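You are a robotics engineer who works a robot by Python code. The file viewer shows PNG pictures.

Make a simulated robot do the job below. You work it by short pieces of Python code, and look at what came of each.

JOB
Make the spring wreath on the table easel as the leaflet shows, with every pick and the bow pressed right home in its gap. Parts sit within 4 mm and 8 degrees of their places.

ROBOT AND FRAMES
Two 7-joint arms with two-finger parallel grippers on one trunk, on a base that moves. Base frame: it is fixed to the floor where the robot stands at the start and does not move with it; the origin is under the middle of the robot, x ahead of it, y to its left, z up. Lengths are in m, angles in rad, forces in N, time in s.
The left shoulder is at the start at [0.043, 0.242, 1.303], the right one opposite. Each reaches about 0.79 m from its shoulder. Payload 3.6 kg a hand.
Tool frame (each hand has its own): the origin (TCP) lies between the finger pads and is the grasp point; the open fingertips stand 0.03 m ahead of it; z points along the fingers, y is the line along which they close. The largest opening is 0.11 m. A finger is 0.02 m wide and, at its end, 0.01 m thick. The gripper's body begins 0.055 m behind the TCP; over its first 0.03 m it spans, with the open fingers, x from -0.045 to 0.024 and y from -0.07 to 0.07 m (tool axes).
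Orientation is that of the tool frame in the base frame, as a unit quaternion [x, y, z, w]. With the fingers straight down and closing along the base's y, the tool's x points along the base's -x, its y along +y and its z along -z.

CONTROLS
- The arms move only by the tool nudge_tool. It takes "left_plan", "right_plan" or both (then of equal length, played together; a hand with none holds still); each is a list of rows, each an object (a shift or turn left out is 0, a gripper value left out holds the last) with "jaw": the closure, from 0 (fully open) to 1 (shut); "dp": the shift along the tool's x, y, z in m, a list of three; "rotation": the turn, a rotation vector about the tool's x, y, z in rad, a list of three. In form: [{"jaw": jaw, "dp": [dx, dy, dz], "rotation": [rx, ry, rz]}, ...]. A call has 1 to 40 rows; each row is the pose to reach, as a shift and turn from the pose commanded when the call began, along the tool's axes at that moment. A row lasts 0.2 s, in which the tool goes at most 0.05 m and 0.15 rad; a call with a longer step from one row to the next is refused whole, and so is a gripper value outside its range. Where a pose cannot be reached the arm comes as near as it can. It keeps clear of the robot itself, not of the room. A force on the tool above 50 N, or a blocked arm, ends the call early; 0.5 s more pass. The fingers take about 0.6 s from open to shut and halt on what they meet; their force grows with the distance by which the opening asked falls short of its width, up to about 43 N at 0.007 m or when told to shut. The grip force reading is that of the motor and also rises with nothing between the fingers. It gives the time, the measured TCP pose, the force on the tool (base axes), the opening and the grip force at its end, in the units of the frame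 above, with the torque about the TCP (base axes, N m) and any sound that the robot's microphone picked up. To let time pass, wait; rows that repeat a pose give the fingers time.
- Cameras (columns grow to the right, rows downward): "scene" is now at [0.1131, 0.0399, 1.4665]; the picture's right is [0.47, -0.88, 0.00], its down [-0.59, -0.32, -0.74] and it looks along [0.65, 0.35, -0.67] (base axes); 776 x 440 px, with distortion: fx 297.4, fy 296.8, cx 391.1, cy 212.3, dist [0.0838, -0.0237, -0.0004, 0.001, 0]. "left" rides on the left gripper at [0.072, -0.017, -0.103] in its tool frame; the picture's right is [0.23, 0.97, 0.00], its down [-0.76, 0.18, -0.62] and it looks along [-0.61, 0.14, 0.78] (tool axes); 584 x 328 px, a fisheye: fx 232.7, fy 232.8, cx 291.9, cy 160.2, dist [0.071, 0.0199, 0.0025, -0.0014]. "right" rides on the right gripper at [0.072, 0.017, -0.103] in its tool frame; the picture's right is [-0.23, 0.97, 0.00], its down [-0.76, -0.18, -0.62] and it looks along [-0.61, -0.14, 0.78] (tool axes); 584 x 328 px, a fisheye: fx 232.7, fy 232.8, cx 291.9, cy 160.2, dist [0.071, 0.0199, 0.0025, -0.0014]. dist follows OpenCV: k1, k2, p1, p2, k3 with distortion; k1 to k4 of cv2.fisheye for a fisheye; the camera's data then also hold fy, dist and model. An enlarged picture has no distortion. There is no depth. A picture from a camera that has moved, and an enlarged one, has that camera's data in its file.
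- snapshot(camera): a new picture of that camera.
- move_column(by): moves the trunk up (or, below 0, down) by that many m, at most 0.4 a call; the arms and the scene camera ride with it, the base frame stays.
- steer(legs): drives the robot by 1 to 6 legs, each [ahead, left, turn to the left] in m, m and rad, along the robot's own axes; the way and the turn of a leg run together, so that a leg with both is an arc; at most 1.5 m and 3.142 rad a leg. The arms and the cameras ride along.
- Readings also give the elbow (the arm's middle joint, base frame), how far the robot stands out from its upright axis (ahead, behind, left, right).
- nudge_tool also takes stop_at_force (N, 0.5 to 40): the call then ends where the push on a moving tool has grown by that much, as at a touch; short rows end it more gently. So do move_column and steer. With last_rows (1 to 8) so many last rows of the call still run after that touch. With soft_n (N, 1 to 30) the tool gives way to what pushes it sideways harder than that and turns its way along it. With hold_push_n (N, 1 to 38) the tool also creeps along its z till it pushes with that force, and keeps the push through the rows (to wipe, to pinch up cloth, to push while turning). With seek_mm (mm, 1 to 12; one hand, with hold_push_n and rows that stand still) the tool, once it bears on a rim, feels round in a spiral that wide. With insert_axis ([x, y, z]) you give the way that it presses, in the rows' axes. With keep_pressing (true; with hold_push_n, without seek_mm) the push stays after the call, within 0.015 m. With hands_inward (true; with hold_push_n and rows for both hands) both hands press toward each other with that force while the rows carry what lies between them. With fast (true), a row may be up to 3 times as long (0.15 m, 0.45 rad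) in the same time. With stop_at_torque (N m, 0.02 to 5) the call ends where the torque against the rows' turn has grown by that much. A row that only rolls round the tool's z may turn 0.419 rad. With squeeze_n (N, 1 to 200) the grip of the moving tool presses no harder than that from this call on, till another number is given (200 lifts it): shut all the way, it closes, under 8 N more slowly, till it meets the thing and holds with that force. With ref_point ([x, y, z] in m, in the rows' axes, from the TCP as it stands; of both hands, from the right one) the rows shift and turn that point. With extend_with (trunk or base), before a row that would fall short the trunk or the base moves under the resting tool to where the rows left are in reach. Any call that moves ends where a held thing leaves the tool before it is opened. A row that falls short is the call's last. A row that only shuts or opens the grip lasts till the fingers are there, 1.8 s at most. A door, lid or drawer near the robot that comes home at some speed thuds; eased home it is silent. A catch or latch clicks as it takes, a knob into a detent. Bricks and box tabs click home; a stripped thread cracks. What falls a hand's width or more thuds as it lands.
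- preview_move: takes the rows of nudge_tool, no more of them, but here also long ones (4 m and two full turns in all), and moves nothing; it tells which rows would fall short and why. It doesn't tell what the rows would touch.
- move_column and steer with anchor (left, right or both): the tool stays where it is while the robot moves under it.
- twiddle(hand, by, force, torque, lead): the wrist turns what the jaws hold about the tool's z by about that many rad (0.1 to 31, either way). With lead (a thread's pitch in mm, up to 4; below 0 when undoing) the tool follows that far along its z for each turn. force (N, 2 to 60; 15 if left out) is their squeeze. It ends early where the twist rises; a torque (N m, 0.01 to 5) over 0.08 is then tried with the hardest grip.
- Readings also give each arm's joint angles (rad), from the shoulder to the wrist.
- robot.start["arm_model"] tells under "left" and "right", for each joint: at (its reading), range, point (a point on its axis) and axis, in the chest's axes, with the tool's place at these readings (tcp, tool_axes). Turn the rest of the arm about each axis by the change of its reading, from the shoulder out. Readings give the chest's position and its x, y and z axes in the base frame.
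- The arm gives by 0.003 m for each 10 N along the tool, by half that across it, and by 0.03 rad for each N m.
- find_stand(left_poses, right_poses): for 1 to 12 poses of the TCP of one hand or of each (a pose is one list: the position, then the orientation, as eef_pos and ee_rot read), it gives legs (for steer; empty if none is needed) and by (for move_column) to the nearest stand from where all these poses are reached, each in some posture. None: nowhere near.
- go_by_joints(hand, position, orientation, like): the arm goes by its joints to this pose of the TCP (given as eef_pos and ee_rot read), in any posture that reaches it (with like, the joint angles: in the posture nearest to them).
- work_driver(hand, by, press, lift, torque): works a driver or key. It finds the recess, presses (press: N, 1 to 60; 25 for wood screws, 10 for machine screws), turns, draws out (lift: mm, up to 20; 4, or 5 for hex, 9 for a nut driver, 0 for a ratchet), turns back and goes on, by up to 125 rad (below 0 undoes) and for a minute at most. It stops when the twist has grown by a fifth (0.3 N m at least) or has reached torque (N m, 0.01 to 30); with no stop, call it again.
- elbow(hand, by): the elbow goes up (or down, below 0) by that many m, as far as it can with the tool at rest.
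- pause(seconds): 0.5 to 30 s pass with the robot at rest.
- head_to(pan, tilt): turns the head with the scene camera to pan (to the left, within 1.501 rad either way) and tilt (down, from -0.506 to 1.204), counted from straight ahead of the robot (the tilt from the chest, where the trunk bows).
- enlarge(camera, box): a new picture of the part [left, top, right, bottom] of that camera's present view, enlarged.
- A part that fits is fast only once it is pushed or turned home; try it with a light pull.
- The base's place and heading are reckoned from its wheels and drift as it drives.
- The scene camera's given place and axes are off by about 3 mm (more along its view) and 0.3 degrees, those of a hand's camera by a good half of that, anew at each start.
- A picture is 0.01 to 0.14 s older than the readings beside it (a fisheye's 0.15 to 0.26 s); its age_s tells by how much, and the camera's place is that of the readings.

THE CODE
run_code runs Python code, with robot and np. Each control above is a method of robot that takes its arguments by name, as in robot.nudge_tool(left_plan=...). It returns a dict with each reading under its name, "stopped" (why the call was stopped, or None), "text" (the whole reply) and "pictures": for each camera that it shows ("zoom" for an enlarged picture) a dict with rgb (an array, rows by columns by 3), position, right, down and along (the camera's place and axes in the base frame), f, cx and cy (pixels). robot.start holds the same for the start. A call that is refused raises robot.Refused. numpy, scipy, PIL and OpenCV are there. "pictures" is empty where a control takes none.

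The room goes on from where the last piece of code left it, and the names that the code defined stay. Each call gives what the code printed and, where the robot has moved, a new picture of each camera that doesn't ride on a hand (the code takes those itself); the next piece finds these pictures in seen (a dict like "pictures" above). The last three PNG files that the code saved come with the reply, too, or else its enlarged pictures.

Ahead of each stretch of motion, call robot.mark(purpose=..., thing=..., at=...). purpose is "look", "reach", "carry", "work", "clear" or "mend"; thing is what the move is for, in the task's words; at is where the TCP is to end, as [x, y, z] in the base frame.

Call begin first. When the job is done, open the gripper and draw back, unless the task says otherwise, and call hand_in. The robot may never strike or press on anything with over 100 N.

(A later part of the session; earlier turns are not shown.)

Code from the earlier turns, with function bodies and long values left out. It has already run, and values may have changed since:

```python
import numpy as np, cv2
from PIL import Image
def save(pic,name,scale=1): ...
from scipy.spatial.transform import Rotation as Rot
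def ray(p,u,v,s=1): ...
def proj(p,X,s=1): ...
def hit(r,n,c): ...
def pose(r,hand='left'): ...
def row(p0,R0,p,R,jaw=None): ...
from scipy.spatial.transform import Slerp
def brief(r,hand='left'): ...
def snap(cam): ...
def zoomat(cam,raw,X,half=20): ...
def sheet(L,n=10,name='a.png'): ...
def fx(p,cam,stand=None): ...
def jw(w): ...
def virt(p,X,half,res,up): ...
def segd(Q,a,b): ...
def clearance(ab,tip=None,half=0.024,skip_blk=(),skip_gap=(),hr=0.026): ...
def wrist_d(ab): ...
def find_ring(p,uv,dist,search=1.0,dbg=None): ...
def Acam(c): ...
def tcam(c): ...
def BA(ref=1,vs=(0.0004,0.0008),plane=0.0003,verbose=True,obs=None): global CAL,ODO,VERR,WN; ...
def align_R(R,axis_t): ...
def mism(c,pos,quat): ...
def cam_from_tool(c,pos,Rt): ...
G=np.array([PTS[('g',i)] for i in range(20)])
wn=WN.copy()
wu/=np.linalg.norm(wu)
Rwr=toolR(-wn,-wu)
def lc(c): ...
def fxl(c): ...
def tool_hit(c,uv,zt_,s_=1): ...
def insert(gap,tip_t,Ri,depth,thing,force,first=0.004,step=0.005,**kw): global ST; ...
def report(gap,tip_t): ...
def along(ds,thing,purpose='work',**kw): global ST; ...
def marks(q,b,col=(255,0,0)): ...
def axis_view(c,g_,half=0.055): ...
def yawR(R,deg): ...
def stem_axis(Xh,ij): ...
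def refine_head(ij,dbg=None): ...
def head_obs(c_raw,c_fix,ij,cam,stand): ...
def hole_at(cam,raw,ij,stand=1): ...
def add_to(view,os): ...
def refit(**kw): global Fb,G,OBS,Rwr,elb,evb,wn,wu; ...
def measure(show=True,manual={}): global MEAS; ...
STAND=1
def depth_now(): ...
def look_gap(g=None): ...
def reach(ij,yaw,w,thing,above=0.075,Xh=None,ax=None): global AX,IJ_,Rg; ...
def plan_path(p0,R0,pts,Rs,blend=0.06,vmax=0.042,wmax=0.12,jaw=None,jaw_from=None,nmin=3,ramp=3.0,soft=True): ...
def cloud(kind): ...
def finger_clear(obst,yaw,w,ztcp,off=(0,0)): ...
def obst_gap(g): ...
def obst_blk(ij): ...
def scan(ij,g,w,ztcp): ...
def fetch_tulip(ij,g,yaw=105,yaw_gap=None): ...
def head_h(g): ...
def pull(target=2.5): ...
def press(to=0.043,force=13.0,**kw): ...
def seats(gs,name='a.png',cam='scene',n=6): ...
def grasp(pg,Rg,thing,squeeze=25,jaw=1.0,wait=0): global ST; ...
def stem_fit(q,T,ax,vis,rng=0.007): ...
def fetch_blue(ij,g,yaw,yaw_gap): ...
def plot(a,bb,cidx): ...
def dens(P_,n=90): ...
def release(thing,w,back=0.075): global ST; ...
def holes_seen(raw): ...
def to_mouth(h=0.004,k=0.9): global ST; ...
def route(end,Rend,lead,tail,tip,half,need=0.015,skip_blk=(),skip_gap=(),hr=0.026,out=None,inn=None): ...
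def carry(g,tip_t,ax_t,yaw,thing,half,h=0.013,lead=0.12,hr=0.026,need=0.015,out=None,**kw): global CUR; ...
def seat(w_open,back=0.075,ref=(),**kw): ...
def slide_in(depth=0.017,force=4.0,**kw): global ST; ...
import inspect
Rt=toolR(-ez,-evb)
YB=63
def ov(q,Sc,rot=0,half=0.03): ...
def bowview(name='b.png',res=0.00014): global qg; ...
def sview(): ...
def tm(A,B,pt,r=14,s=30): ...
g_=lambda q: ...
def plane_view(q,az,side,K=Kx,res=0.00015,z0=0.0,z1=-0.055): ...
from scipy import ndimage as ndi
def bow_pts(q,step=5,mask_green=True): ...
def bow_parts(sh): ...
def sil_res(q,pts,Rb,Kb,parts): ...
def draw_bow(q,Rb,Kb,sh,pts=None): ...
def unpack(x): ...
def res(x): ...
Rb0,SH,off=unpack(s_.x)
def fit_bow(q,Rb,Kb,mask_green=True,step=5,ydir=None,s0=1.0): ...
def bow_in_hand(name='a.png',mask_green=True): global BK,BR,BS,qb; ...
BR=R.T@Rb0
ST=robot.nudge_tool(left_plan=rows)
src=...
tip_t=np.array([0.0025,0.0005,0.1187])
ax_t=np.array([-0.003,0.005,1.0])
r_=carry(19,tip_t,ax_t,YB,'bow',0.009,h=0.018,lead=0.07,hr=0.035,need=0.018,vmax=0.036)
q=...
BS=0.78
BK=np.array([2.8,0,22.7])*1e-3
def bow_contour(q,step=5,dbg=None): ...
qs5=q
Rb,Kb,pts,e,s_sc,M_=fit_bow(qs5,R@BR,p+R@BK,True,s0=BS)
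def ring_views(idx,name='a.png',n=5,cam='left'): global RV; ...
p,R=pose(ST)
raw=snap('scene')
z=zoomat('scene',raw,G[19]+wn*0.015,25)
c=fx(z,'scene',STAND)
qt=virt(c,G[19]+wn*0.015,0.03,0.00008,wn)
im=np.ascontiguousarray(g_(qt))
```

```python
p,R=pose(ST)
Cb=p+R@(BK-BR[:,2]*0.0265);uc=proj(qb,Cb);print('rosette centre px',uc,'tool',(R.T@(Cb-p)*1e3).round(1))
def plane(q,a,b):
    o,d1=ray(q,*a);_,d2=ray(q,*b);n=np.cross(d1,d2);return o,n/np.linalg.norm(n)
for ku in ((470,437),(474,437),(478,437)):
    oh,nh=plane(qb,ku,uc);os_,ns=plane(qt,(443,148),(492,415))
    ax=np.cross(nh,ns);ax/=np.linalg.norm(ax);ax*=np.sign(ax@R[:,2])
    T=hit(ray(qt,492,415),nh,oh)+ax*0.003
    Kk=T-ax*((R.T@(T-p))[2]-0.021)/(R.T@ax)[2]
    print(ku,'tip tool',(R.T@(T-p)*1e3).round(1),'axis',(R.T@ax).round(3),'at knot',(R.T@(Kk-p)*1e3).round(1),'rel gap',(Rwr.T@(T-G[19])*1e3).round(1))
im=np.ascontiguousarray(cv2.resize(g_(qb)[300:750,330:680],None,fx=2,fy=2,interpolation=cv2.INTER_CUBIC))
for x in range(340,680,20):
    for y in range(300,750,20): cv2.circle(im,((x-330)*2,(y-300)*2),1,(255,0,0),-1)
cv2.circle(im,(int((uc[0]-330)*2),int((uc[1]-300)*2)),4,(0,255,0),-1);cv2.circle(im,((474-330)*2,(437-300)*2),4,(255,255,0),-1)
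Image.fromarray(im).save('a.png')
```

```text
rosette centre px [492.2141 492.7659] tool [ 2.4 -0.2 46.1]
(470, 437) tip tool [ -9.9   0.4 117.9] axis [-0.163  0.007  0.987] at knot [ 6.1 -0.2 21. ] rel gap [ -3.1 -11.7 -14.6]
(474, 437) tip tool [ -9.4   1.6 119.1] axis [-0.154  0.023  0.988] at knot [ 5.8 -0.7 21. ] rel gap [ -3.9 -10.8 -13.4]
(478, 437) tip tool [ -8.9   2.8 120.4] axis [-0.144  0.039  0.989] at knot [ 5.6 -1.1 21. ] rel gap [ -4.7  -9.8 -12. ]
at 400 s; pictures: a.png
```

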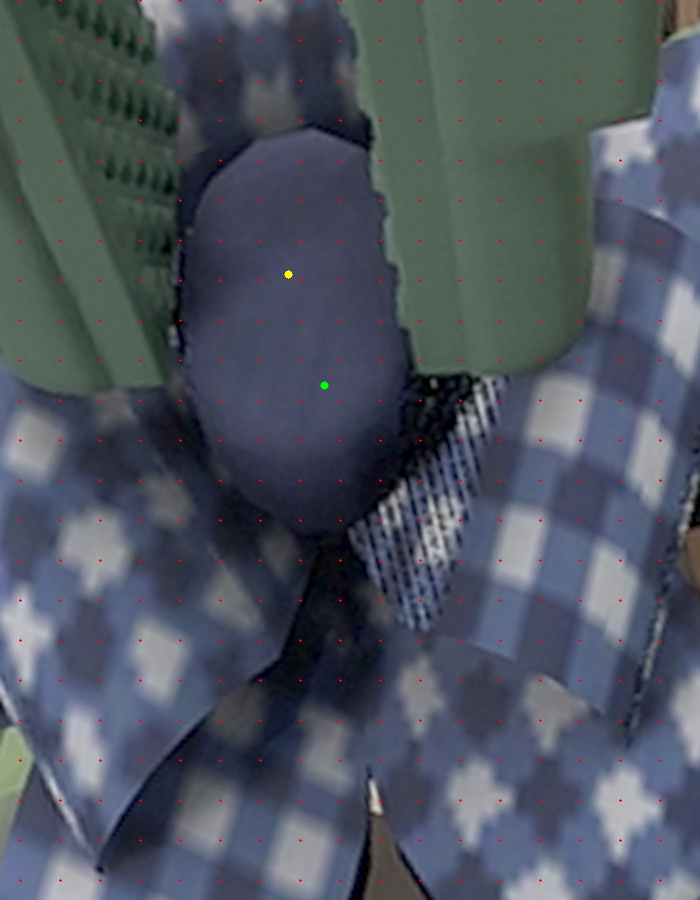

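```python
CUR['tip']=np.array([-9.4,1.6,119.1])*1e-3;CUR['ax']=np.array([-0.154,0.023,0.988]);CUR['ax']/=np.linalg.norm(CUR['ax'])
p0,R0=pose(ST);T0=p0+R0@CUR['tip'];Ri=align_R(R0,CUR['ax']);sl=Slerp([0,1],Rot.from_matrix([R0,Ri]));T1=G[19]+wn*0.007
rows=[]
for a,b in((0.15,0.0),(0.45,0.1),(0.75,0.35),(0.93,0.7),(0.99,0.93),(1,1),(1,1)):
    Rk=sl(a).as_matrix();d=T1-T0;dn=wn*(d@wn);rows.append(row(p0,R0,T0+(d-dn)*a+dn*b-Rk@CUR['tip'],Rk))
pv=robot.preview_move(left_plan=rows)['text'];print(pv[:100])
def stem_check(name='b.png'):
    global qt
    p,R=pose(ST);raw=snap('scene');z=zoomat('scene',raw,G[19]+wn*0.015,25);c=fx(z,'scene',STAND);qt=virt(c,G[19]+wn*0.012,0.03,0.00008,wn);im=np.ascontiguousarray(g_(qt))
    for a in np.linspace(0,2*np.pi,36,endpoint=False): u=proj(qt,G[19]+0.0085*(np.cos(a)*wu+np.sin(a)*np.cross(wn,wu)));cv2.circle(im,(int(round(u[0])),int(round(u[1]))),1,(255,0,0),-1)
    for h in np.arange(0.003,0.04,0.005): u=proj(qt,p+R@(CUR['tip']-CUR['ax']*h));cv2.circle(im,(int(round(u[0])),int(round(u[1]))),2,(255,255,0),-1)
    print('predicted cap centre px',proj(qt,p+R@(CUR['tip']-CUR['ax']*0.003)).round())
    Image.fromarray(im).save(name)
if 'every row is in reach' in pv:
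    robot.mark(purpose='carry',thing='bow',at=(T1-Ri@CUR['tip']).tolist());ST=robot.nudge_tool(left_plan=rows);report(G[19],CUR['tip'])
    bow_in_hand('a.png');stem_check();ring_views([1,3,5,7,9],'c.png')
```

```text
every row is in reach
t 401.4 stop None | tip xy [-1.5  1.7] depth -8.9 F(wreath axes) [-0.1 -0.6  0.9] T [-0.05  0.02 -0.03] w 0.0138 g 24.3 []
knot top in tool [ 5.7  1.6 19.4] axis in tool [-0.116 -0.064  0.991] scale 0.708 err 0.26 340 | knot - start [240.4 383.8 220.5]
predicted cap centre px [375. 354.]
at 401 s; pictures: scene, a.png, b.png, c.png
```

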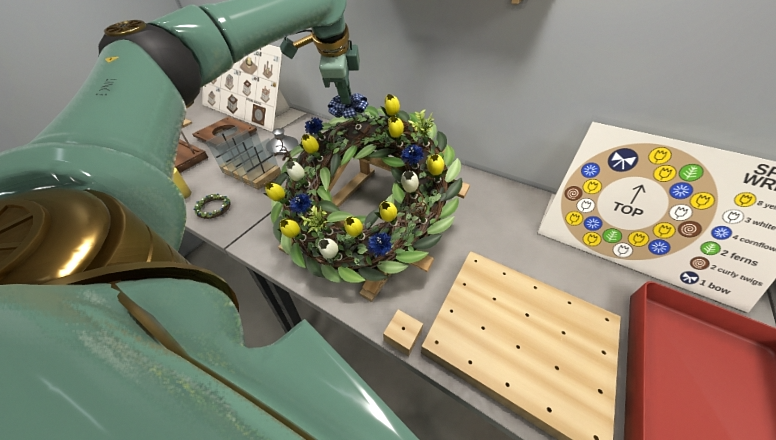

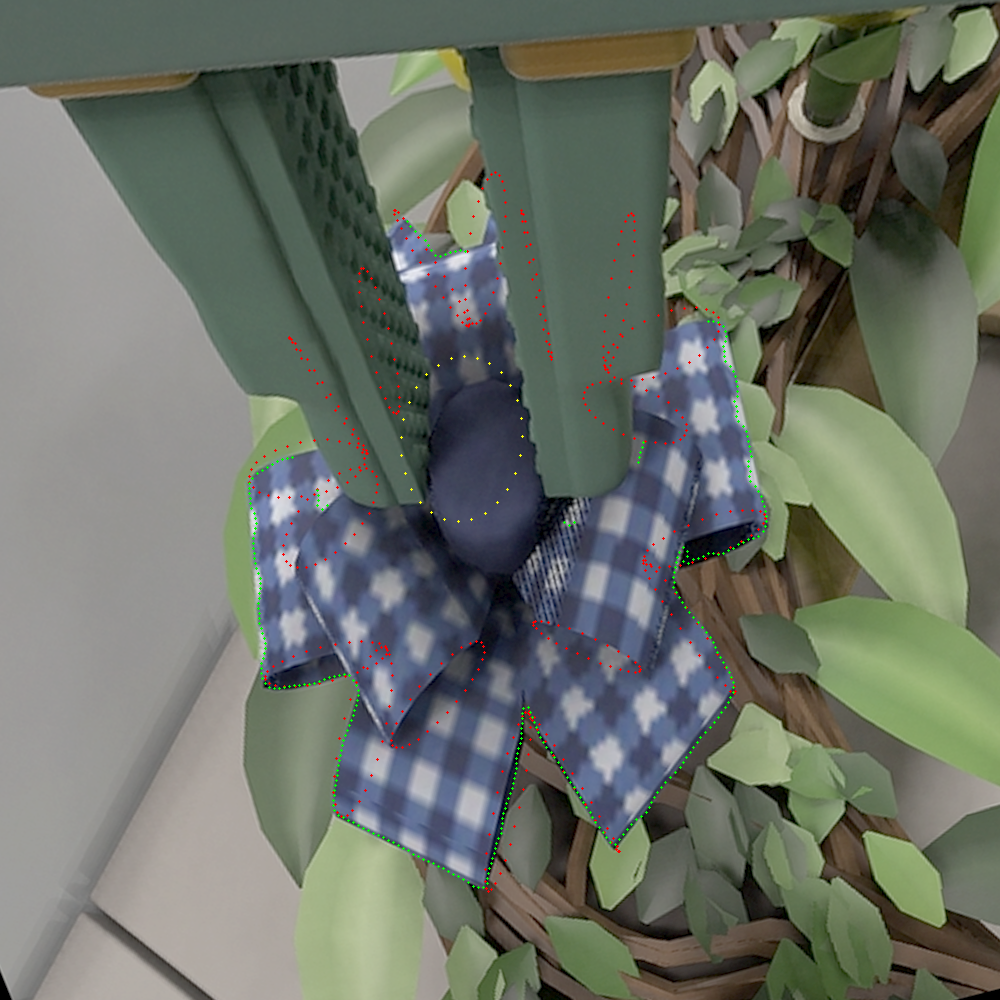

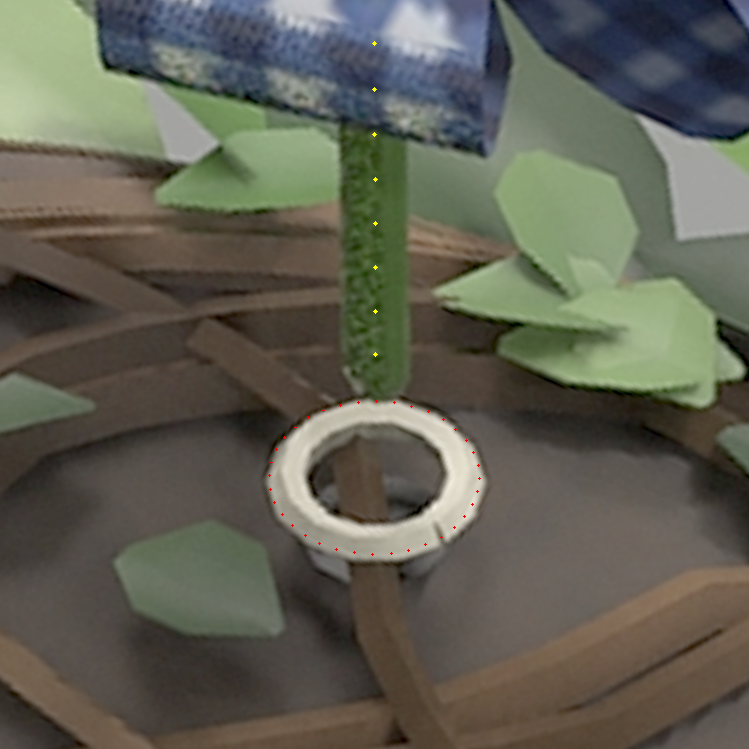

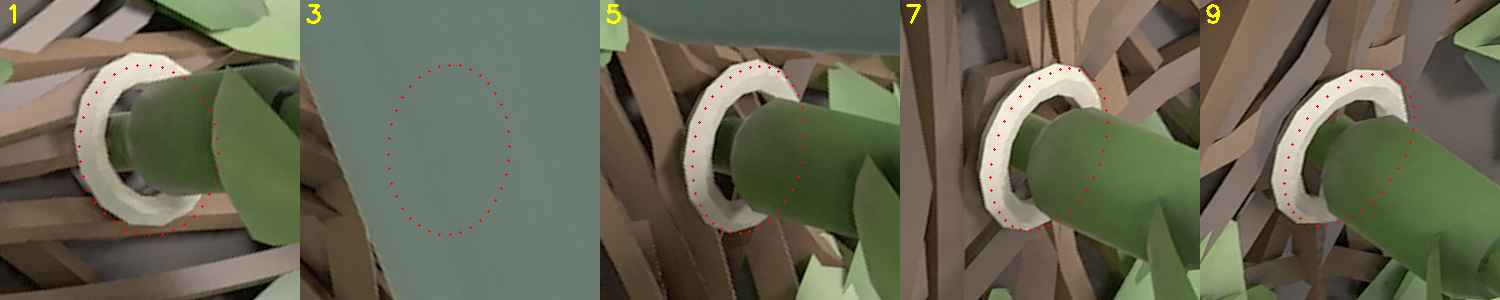

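```python
p,R=pose(ST);X=G[19]+Rwr@np.array([-0.8,1.2,-8.5])*1e-3
MEAS=dict(tip=R.T@(X-p),rel=Rwr.T@(X-G[19]),miss=0)
ok=slide_in(depth=0.017,force=3.5);print(ok,ST.get('heard'))
bow_in_hand('a.png');stem_check()
```

```text
t 402.8 stop stopped in row 4 (left hand): the force on the tool changed by as much as was asked; the commanded pose now lies on the row's line, as far along as the tool got | tip xy [0.2 1.1] depth -0.1 F(wreath axes) [ 0.3 -0.1 -1. ] T [ 0.08  0.08 -0.01] w 0.0138 g 24.4 []
False None
knot top in tool [ 5.9  1.6 19. ] axis in tool [-0.127 -0.06   0.99 ] scale 0.708 err 0.23 332 | knot - start [242.7 384.6 212.9]
predicted cap centre px [364. 443.]
at 403 s; pictures: scene, a.png, b.png
```

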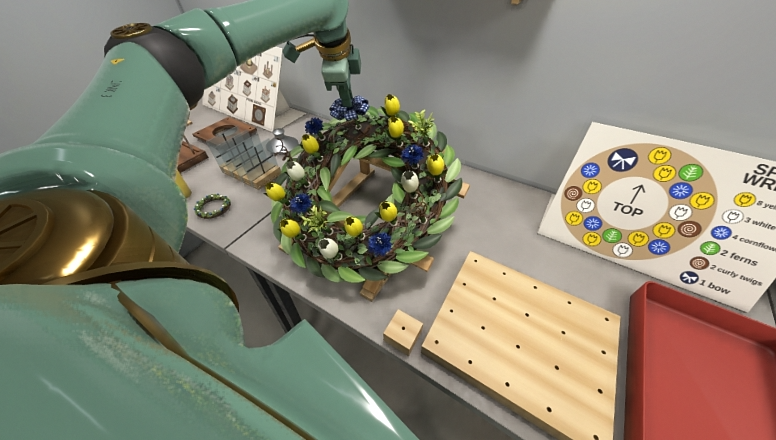

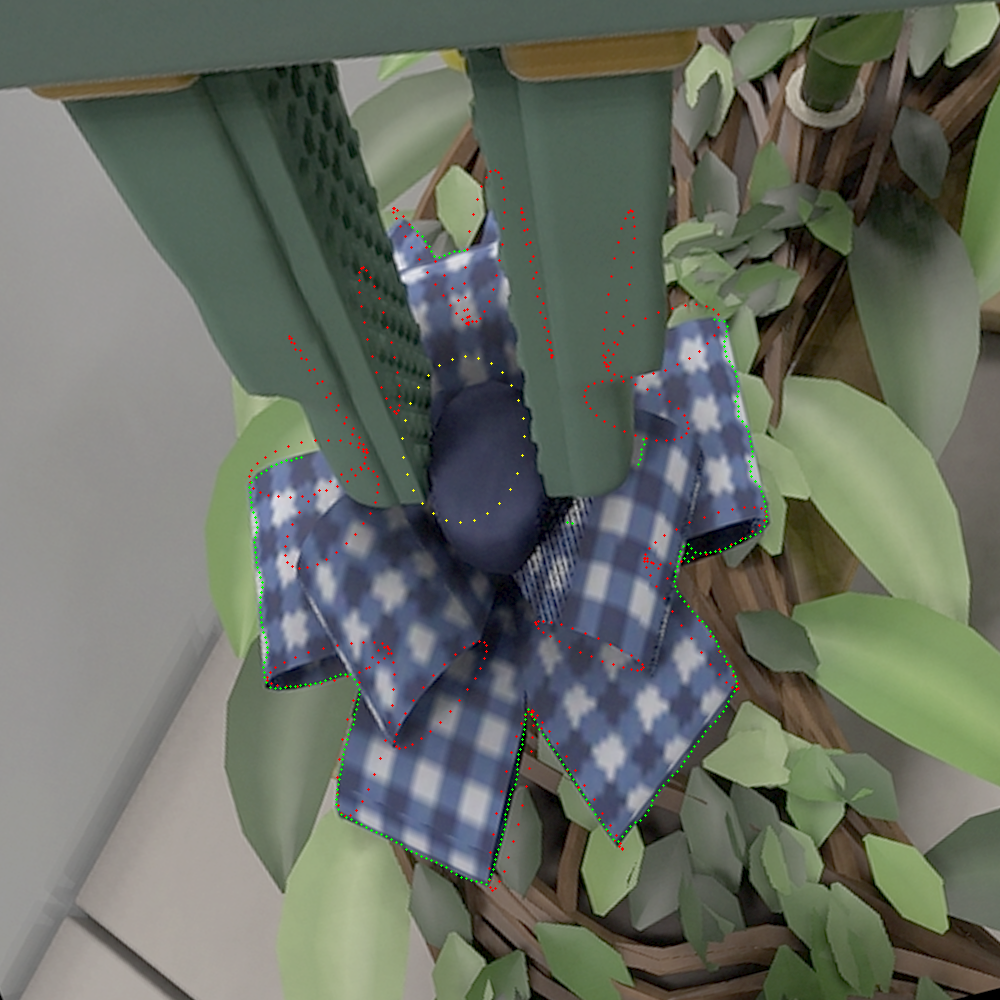

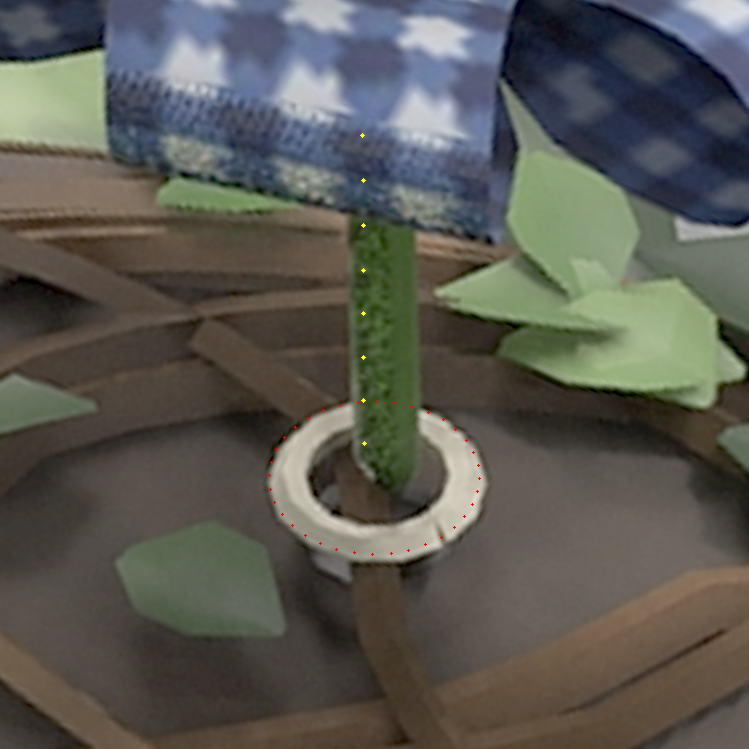

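```python
p0,R0=pose(ST);d=qt['position']-G[19];d-=wn*(d@wn);d/=np.linalg.norm(d);print((Rwr.T@d).round(2))
lat=d*0.0015-qt['right']*0.0005;lat-=wn*(lat@wn)
rows=[row(p0,R0,p0+lat*a-wn*h,R0) for a,h in((1,0.0),(1,0.003),(1,0.007),(1,0.012),(1,0.016))]
robot.mark(purpose='work',thing='bow',at=(p0+lat-wn*0.016).tolist());ST=robot.nudge_tool(left_plan=rows,stop_at_force=4.5);report(G[19],CUR['tip'])
bow_in_hand('a.png');stem_check()
```

```text
[ 0.63 -0.78 -0.  ]
t 404.1 stop None | tip xy [ 1.5 -1.3] depth 16.9 F(wreath axes) [ 1.5 -0.9 -0.7] T [ 0.08  0.17 -0.03] w 0.0138 g 23.5 []
knot top in tool [ 6.2  1.2 19.1] axis in tool [-0.138 -0.053  0.989] scale 0.699 err 0.27 336 | knot - start [248.6 383.8 196.7]
predicted cap centre px [370. 610.]
at 404 s; pictures: scene, a.png, b.png
```

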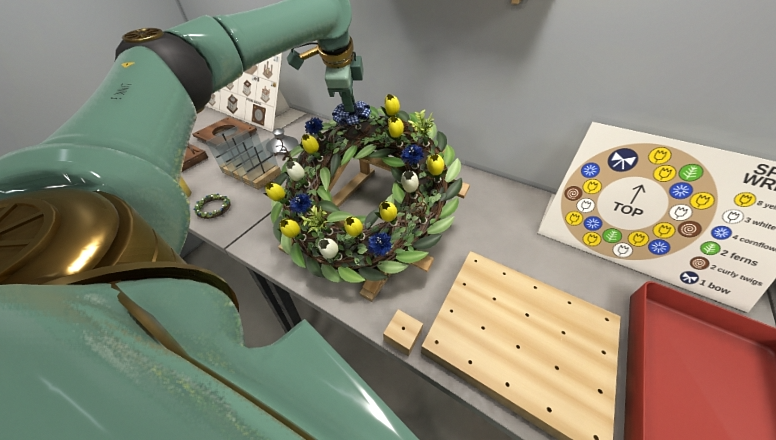

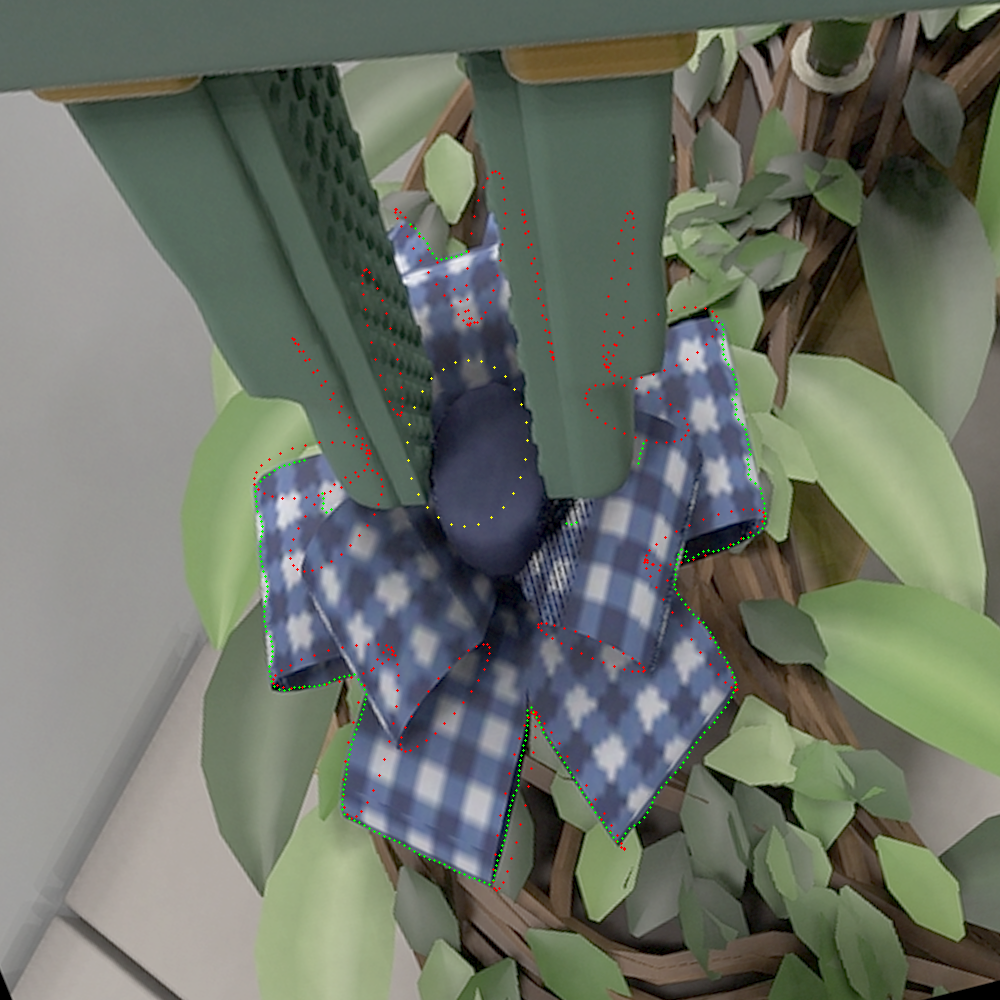

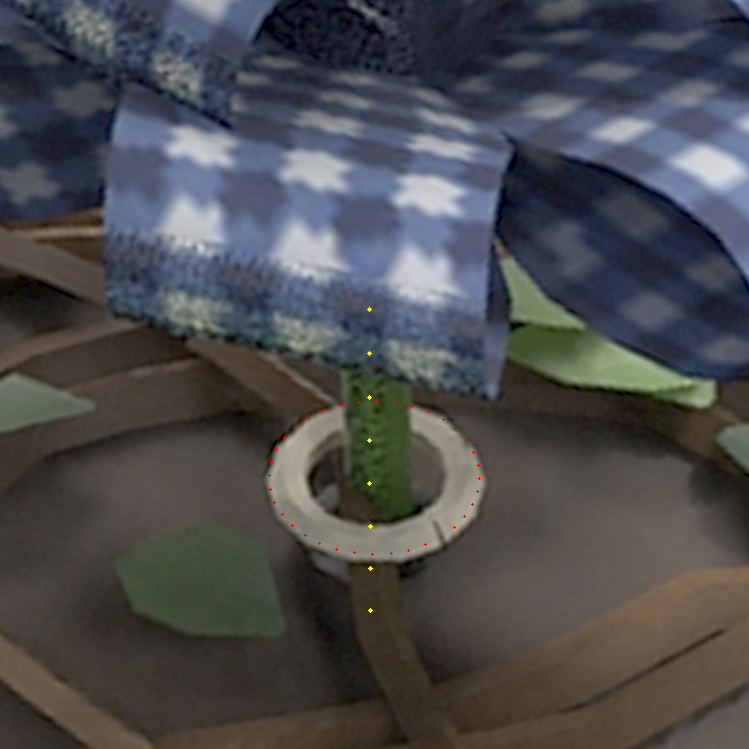

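```python
p0,R0=pose(ST);lat=d*0.001
hs=np.linspace(0,0.027,10)[1:]
rows=[row(p0,R0,p0+lat*min(1,h/0.006)-wn*h,R0) for h in hs]
robot.mark(purpose='work',thing='bow',at=(p0+lat-wn*0.02).tolist());ST=robot.nudge_tool(left_plan=rows,stop_at_force=13.0);report(G[19],CUR['tip']);print(ST['text'][-400:])
bow_in_hand('a.png');p,R=pose(ST);print('knot top above ring plane mm',((p+R@BK-G[19])@wn*1e3).round(1))
raw=snap('scene');z=zoomat('scene',raw,G[19]+wn*0.03,36);c=fx(z,'scene',STAND);q=virt(c,G[19]+wn*0.03,0.075,0.00018,wn);Image.fromarray(g_(q)).save('b.png')
```

```text
t 406.5 stop stopped in row 9 (left hand): the force on the tool changed by as much as was asked; the commanded pose now lies on the row's line, as far along as the tool got | tip xy [0.6 0.1] depth 31.0 F(wreath axes) [ 1.4 -0.5 -6. ] T [-0.06  0.17  0.04] w 0.0137 g 23.9 []
 heading: [0.1904, 0.2616, -0.019]
stands out: [0.595, 0.28, 0.629, 0.622]
chest position: [0.2099, 0.2604, 1.2979]
chest axes: [[0.9977, -0.016, -0.0652], [0.0161, 0.9999, 0.0004], [0.0651, -0.0015, 0.9979]]
head pan, tilt: [0.719, 0.799]
stopped in row 9 (left hand): the force on the tool changed by as much as was asked; the commanded pose now lies on the row's line, as far along as the tool got
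knot top in tool [ 5.   2.4 21.9] axis in tool [-0.114 -0.095  0.989] scale 0.717 err 0.26 327 | knot - start [257.1 385.5 181.8]
knot top above ring plane mm 67.6
at 406 s; pictures: scene, a.png, b.png
```

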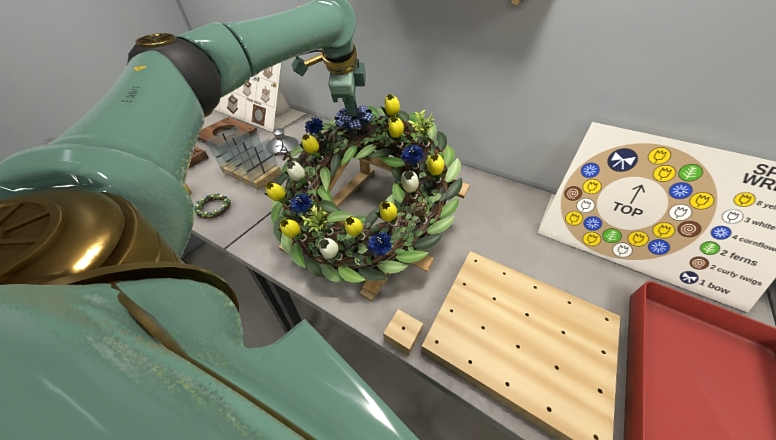

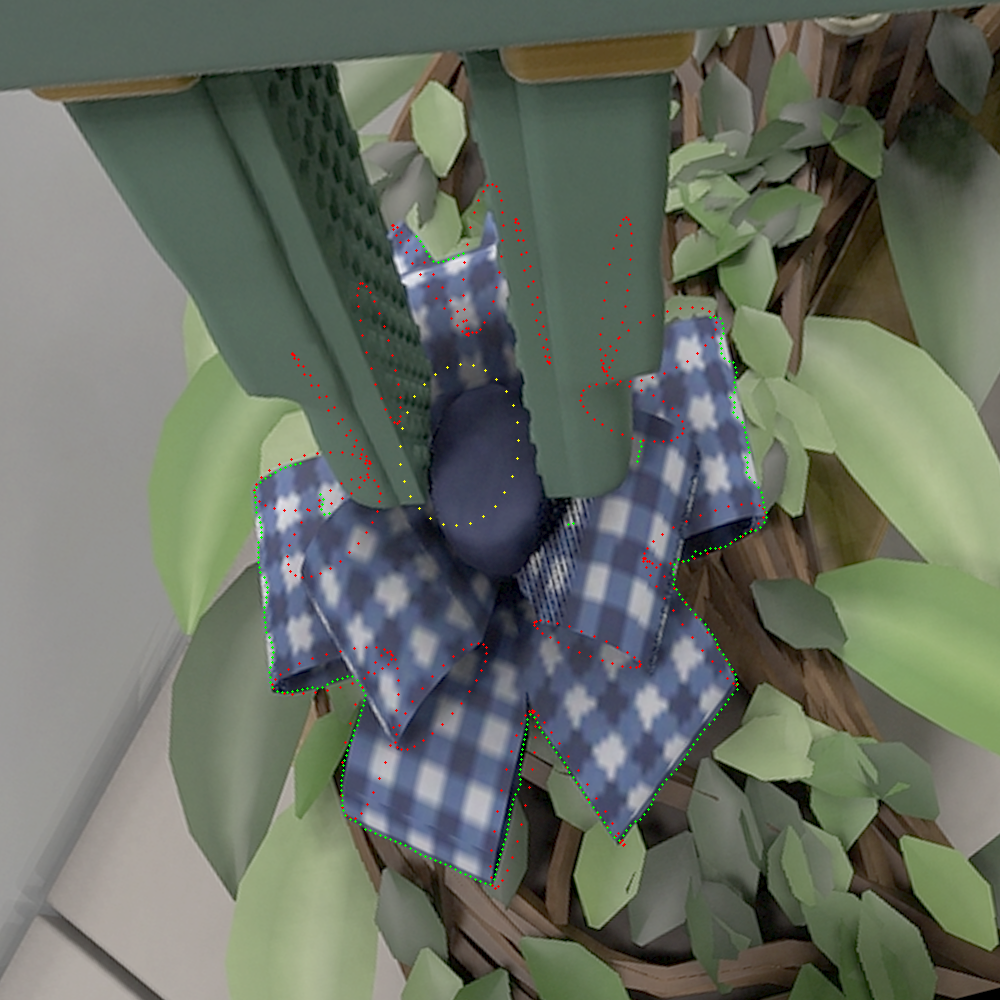

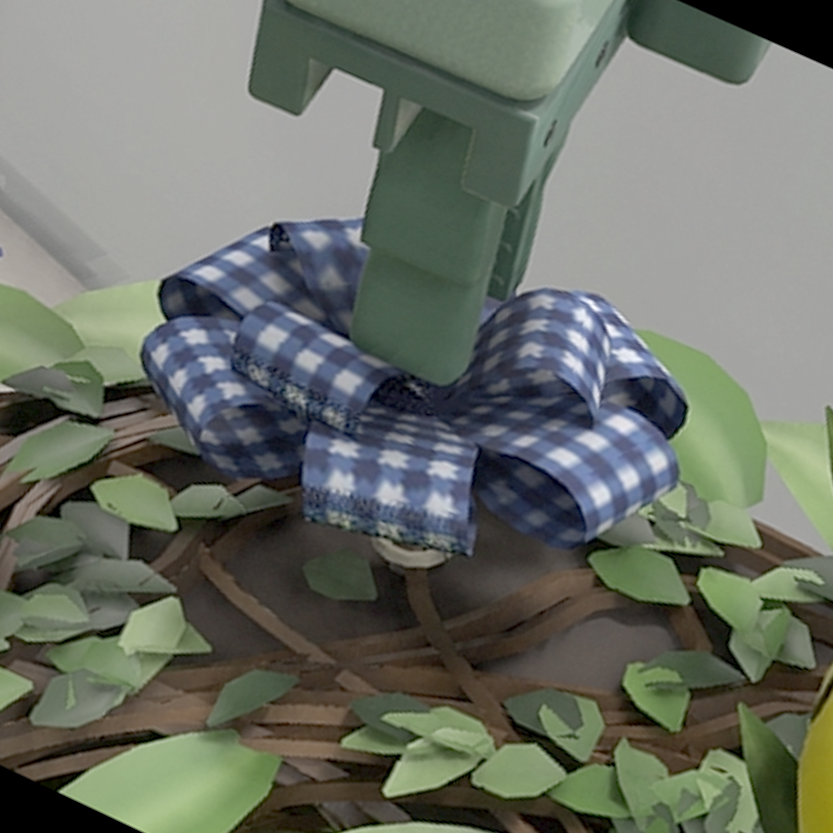

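```python
print([ (k,v) for k,v in ST.items() if k not in('pictures','text') and not k.startswith('right')])
ring_views([1,5,7,8,9],'a.png');ring_views([19,18,17,0,1],'c.png',cam='scene')
p,R=pose(ST);print('stem vs hole deg',np.degrees(Rwr.T@R@CUR['ax'])[:2].round(1),'knot xy',(Rwr.T@(p+R@np.array([5.8,-0.7,21])*1e-3-G[19])*1e3).round(1))
```

```text
[('stopped', "stopped in row 9 (left hand): the force on the tool changed by as much as was asked; the commanded pose now lies on the row's line, as far along as the tool got"), ('t', 406.5), ('left_eef_pos', [0.7517, 0.833, 1.1291]), ('left_ee_rot', [0.431, 0.885, 0.148, 0.093]), ('left_ft_force', [-3.6, -1.1, 4.9]), ('left_torque', [0.04, 0.18, -0.01]), ('left_gripper_width', 0.0137), ('left_grip_force', 23.9), ('left_joint angles', [1.637, 1.087, -1.538, 1.044, 1.827, -1.546, -0.456]), ('left_elbow', [0.4077, 0.7637, 1.2976]), ("left joints allow a turn about the tool's z of", [2.443, -3.491]), ('trunk travel left (down, up)', [-0.413, 0.35]), ('robot x, y, heading', [0.1904, 0.2616, -0.019]), ('stands out', [0.595, 0.28, 0.629, 0.622]), ('chest position', [0.2099, 0.2604, 1.2979]), ('chest axes', [[0.9977, -0.016, -0.0652], [0.0161, 0.9999, 0.0004], [0.0651, -0.0015, 0.9979]]), ('head pan, tilt', [0.719, 0.799]), ('stopped in row 9 (left hand)', "the force on the tool changed by as much as was asked; the commanded pose now lies on the row's line, as far along as the tool got")]
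stem vs hole deg [-0.   0.2] knot xy [ -0.1   0.3 -68.6]
at 406 s; pictures: a.png, c.png
```

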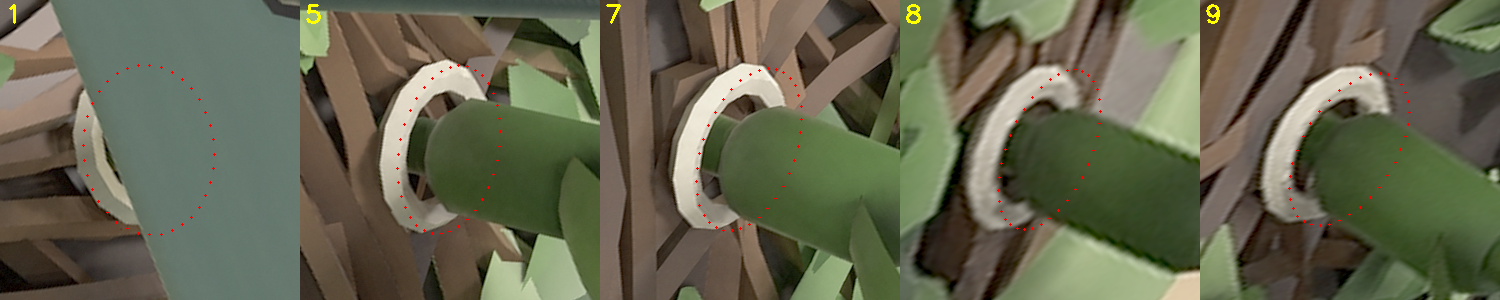

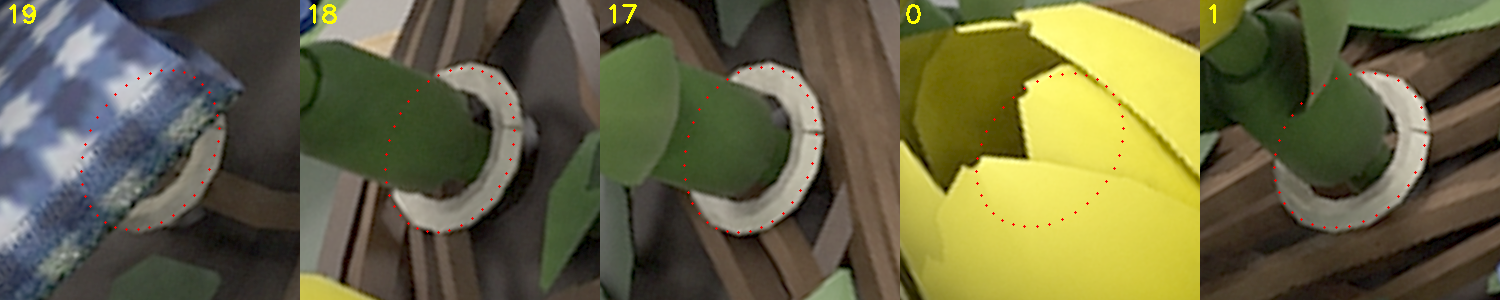

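```python
p0,R0=pose(ST);lat=Rwr@np.array([0.0008,-0.0003,0])
hs=np.arange(0.002,0.0161,0.002)
rows=[row(p0,R0,p0+lat*min(1,h/0.004)-wn*h,R0) for h in hs]
robot.mark(purpose='work',thing='bow',at=(p0+lat-wn*0.005).tolist());ST=robot.nudge_tool(left_plan=rows,stop_at_force=14.0);report(G[19],CUR['tip']);print(ST['text'][-260:])
bow_in_hand('a.png');p,R=pose(ST);print('knot top above ring plane mm',((p+R@BK-G[19])@wn*1e3).round(1))
raw=snap('scene');z=zoomat('scene',raw,G[19]+wn*0.03,36);c=fx(z,'scene',STAND);q2=virt(c,G[19]+wn*0.03,0.075,0.00018,wn);Image.fromarray(g_(q2)).save('b.png')
for pt in((385,480),(560,470),(200,380),(345,575)): print(tm(q,q2,pt,25,40))
```

```text
t 408.1 stop stopped in row 6 (left hand): the force on the tool changed by as much as was asked; the commanded pose now lies on the row's line, as far along as the tool got | tip xy [ 1.5 -2.3] depth 31.4 F(wreath axes) [ 3.1 -0.4 -5.5] T [-0.01  0.29 -0.02] w 0.0139 g 23.9 []
0162, -0.0647], [0.0163, 0.9999, 0.0006], [0.0646, -0.0017, 0.9979]]
head pan, tilt: [0.719, 0.799]
stopped in row 6 (left hand): the force on the tool changed by as much as was asked; the commanded pose now lies on the row's line, as far along as the tool got
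knot top in tool [ 5.5  1.9 20.2] axis in tool [-0.119 -0.066  0.991] scale 0.708 err 0.23 333 | knot - start [255.9 382.6 182.7]
knot top above ring plane mm 69.0
(0, 6, 0.98)
(0, 5, 1.0)
(0, 5, 1.0)
(0, 0, 0.88)
at 408 s; pictures: scene, a.png, b.png
```

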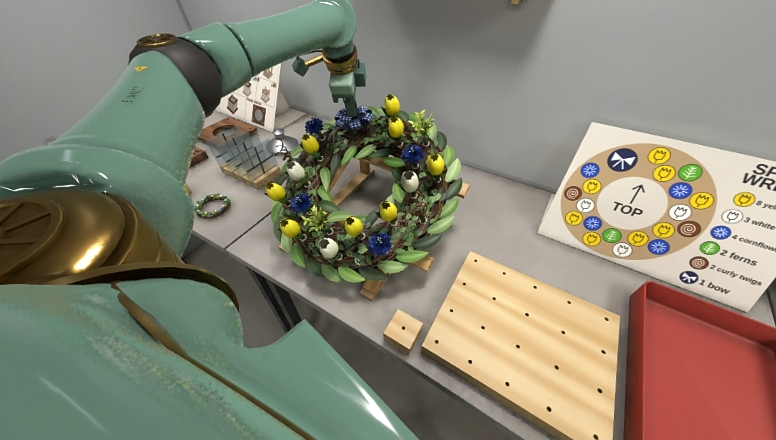

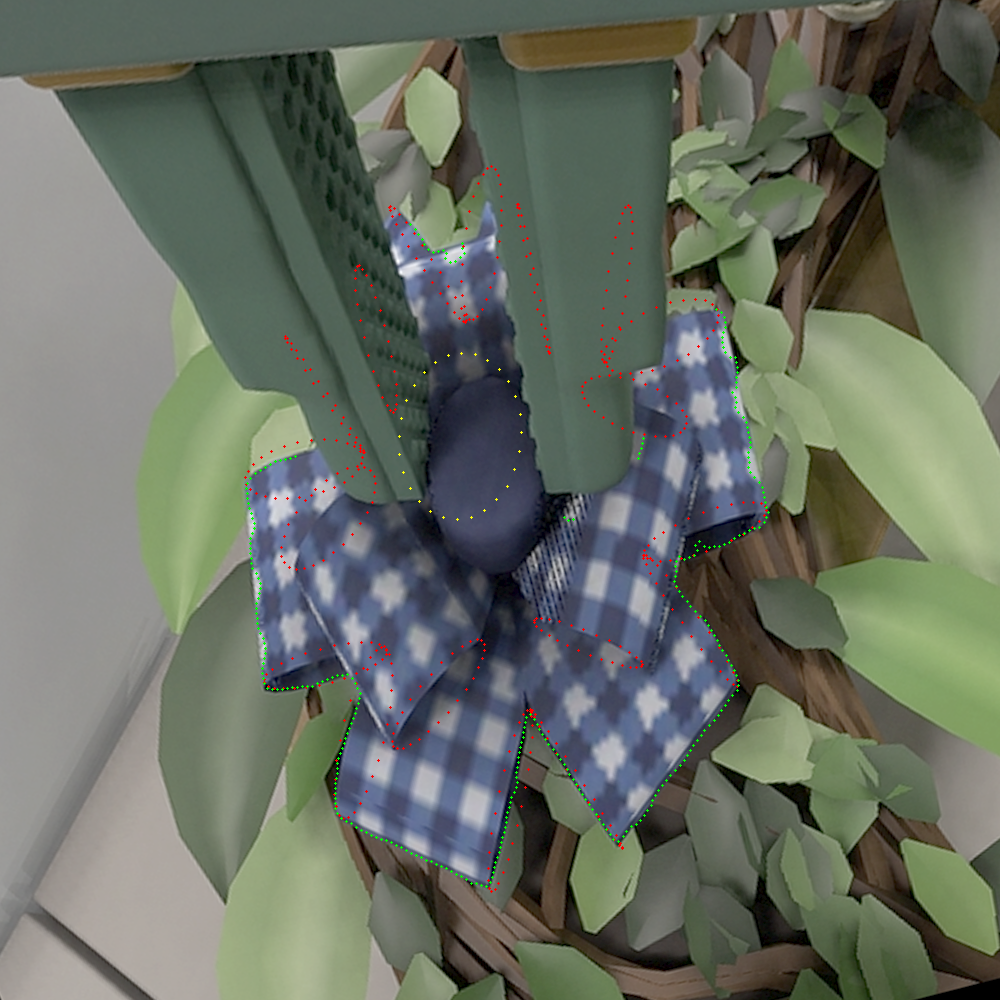

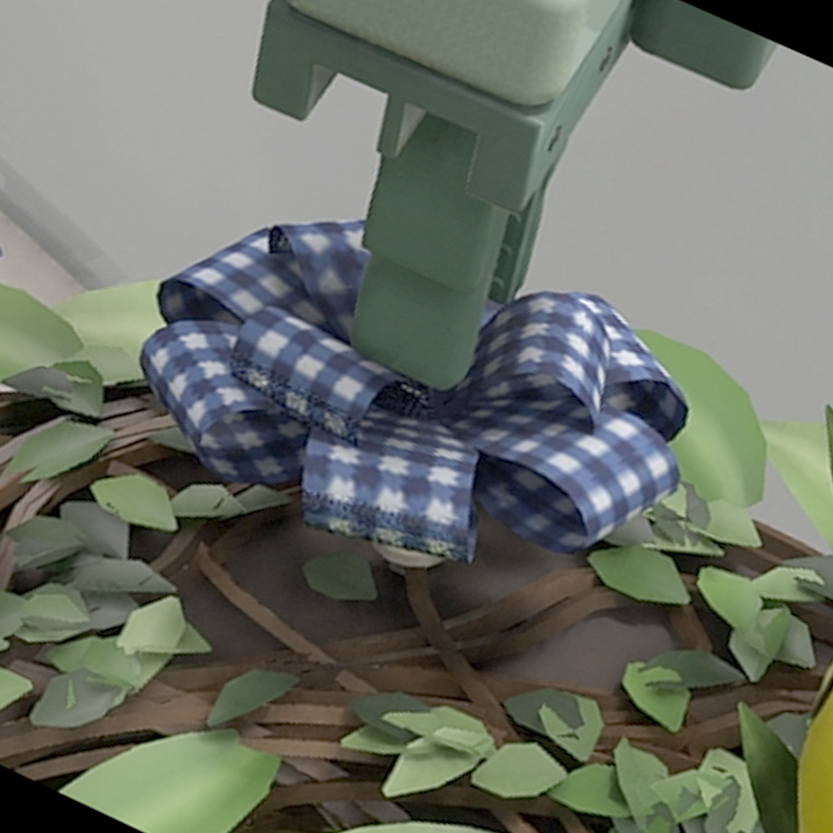

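```python
p0,R0=pose(ST);Rq=yawR(Rwr,YB);sl=Slerp([0,1],Rot.from_matrix([R0,Rq]))
F0=p0+R0@np.array([0,0,0.03]);print('fingertips above ring plane',((F0-G[19])@wn*1e3).round(1),(Rwr.T@(F0-G[19])*1e3).round(1))
F1=G[19]+wn*0.086;dd=F1-F0;dn=wn*(dd@wn)
rows=[row(p0,R0,p0+wn*0.0015,R0,jw(0.030))]
for a,b,j in((0,0.2,0.030),(0.1,0.55,0.030),(0.45,0.85,0.030),(0.8,0.98,0.015),(0.97,1,0.002),(1,1,0.002),(1,1,0.002)):
    Rk=sl(a).as_matrix();rows.append(row(p0,R0,F0+(dd-dn)*a+dn*b-Rk@np.array([0,0,0.03]),Rk,jw(j)))
pv=robot.preview_move(left_plan=rows)['text'];print(pv[:80])
if 'every row is in reach' in pv:
    robot.mark(purpose='clear',thing='bow',at=(F1-Rq[:,2]*0.03).tolist());ST=robot.nudge_tool(left_plan=rows);brief(ST);print(ST.get('heard'),ST['text'][-200:])
    p,R=pose(ST);Rbw=Rwr@Rt.T@Rb0;BR=R.T@Rbw;BK=R.T@(G[19]+wn*0.066-p);BS=0.95
    bow_in_hand('a.png');print('knot in wreath axes',(Rwr.T@(p+R@BK-G[19])*1e3).round(1),'axis',(Rwr.T@R@-BR[:,2]).round(3))
    raw=snap('scene');z=zoomat('scene',raw,G[19]+wn*0.03,36);c=fx(z,'scene',STAND);q3=virt(c,G[19]+wn*0.03,0.075,0.00018,wn)
    Rb,Kb,pts,e,s_sc,M_=fit_bow(q3,R@BR,p+R@BK,True,s0=BS);print('scene: knot',(Rwr.T@(Kb-G[19])*1e3).round(1),'axis',(Rwr.T@-Rb[:,2]).round(3),round(s_sc,3),round(e,2))
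    Image.fromarray(draw_bow(q3,M_,Kb,SH,pts)).save('b.png')
```

```text
fingertips above ring plane 58.5 [ -1.8  -6.  -58.5]
every row is in reach
t 410.6 stop None pos [0.7358, 0.8395, 1.1491] F [0.8, 0.7, -0.5] T [0.0, 0.0, -0.02] w 0.0 g 14.6 q [1.625, 1.22, -1.463, 1.155, 1.902, -1.468, -0.552]
snap 71, 0.28, 0.651, 0.621]
chest position: [0.2108, 0.2603, 1.2994]
chest axes: [[0.9977, -0.0159, -0.0659], [0.016, 0.9999, -0.0001], [0.0659, -0.001, 0.9978]]
head pan, tilt: [0.719, 0.799]
heard: snap
knot top in tool [-1.1 -0.3 44.9] axis in tool [ 0.024 -0.009  1.   ] scale 0.987 err 0.13 444 | knot - start [254.6 384.7 180.9]
knot in wreath axes [ -0.4   0.7 -67.8] axis [0.015 0.017 1.   ]
scene: knot [  0.8  -0.8 -66.6] axis [-0.029  0.008  1.   ] 0.98 0.26
at 411 s; pictures: scene, a.png, b.png
```

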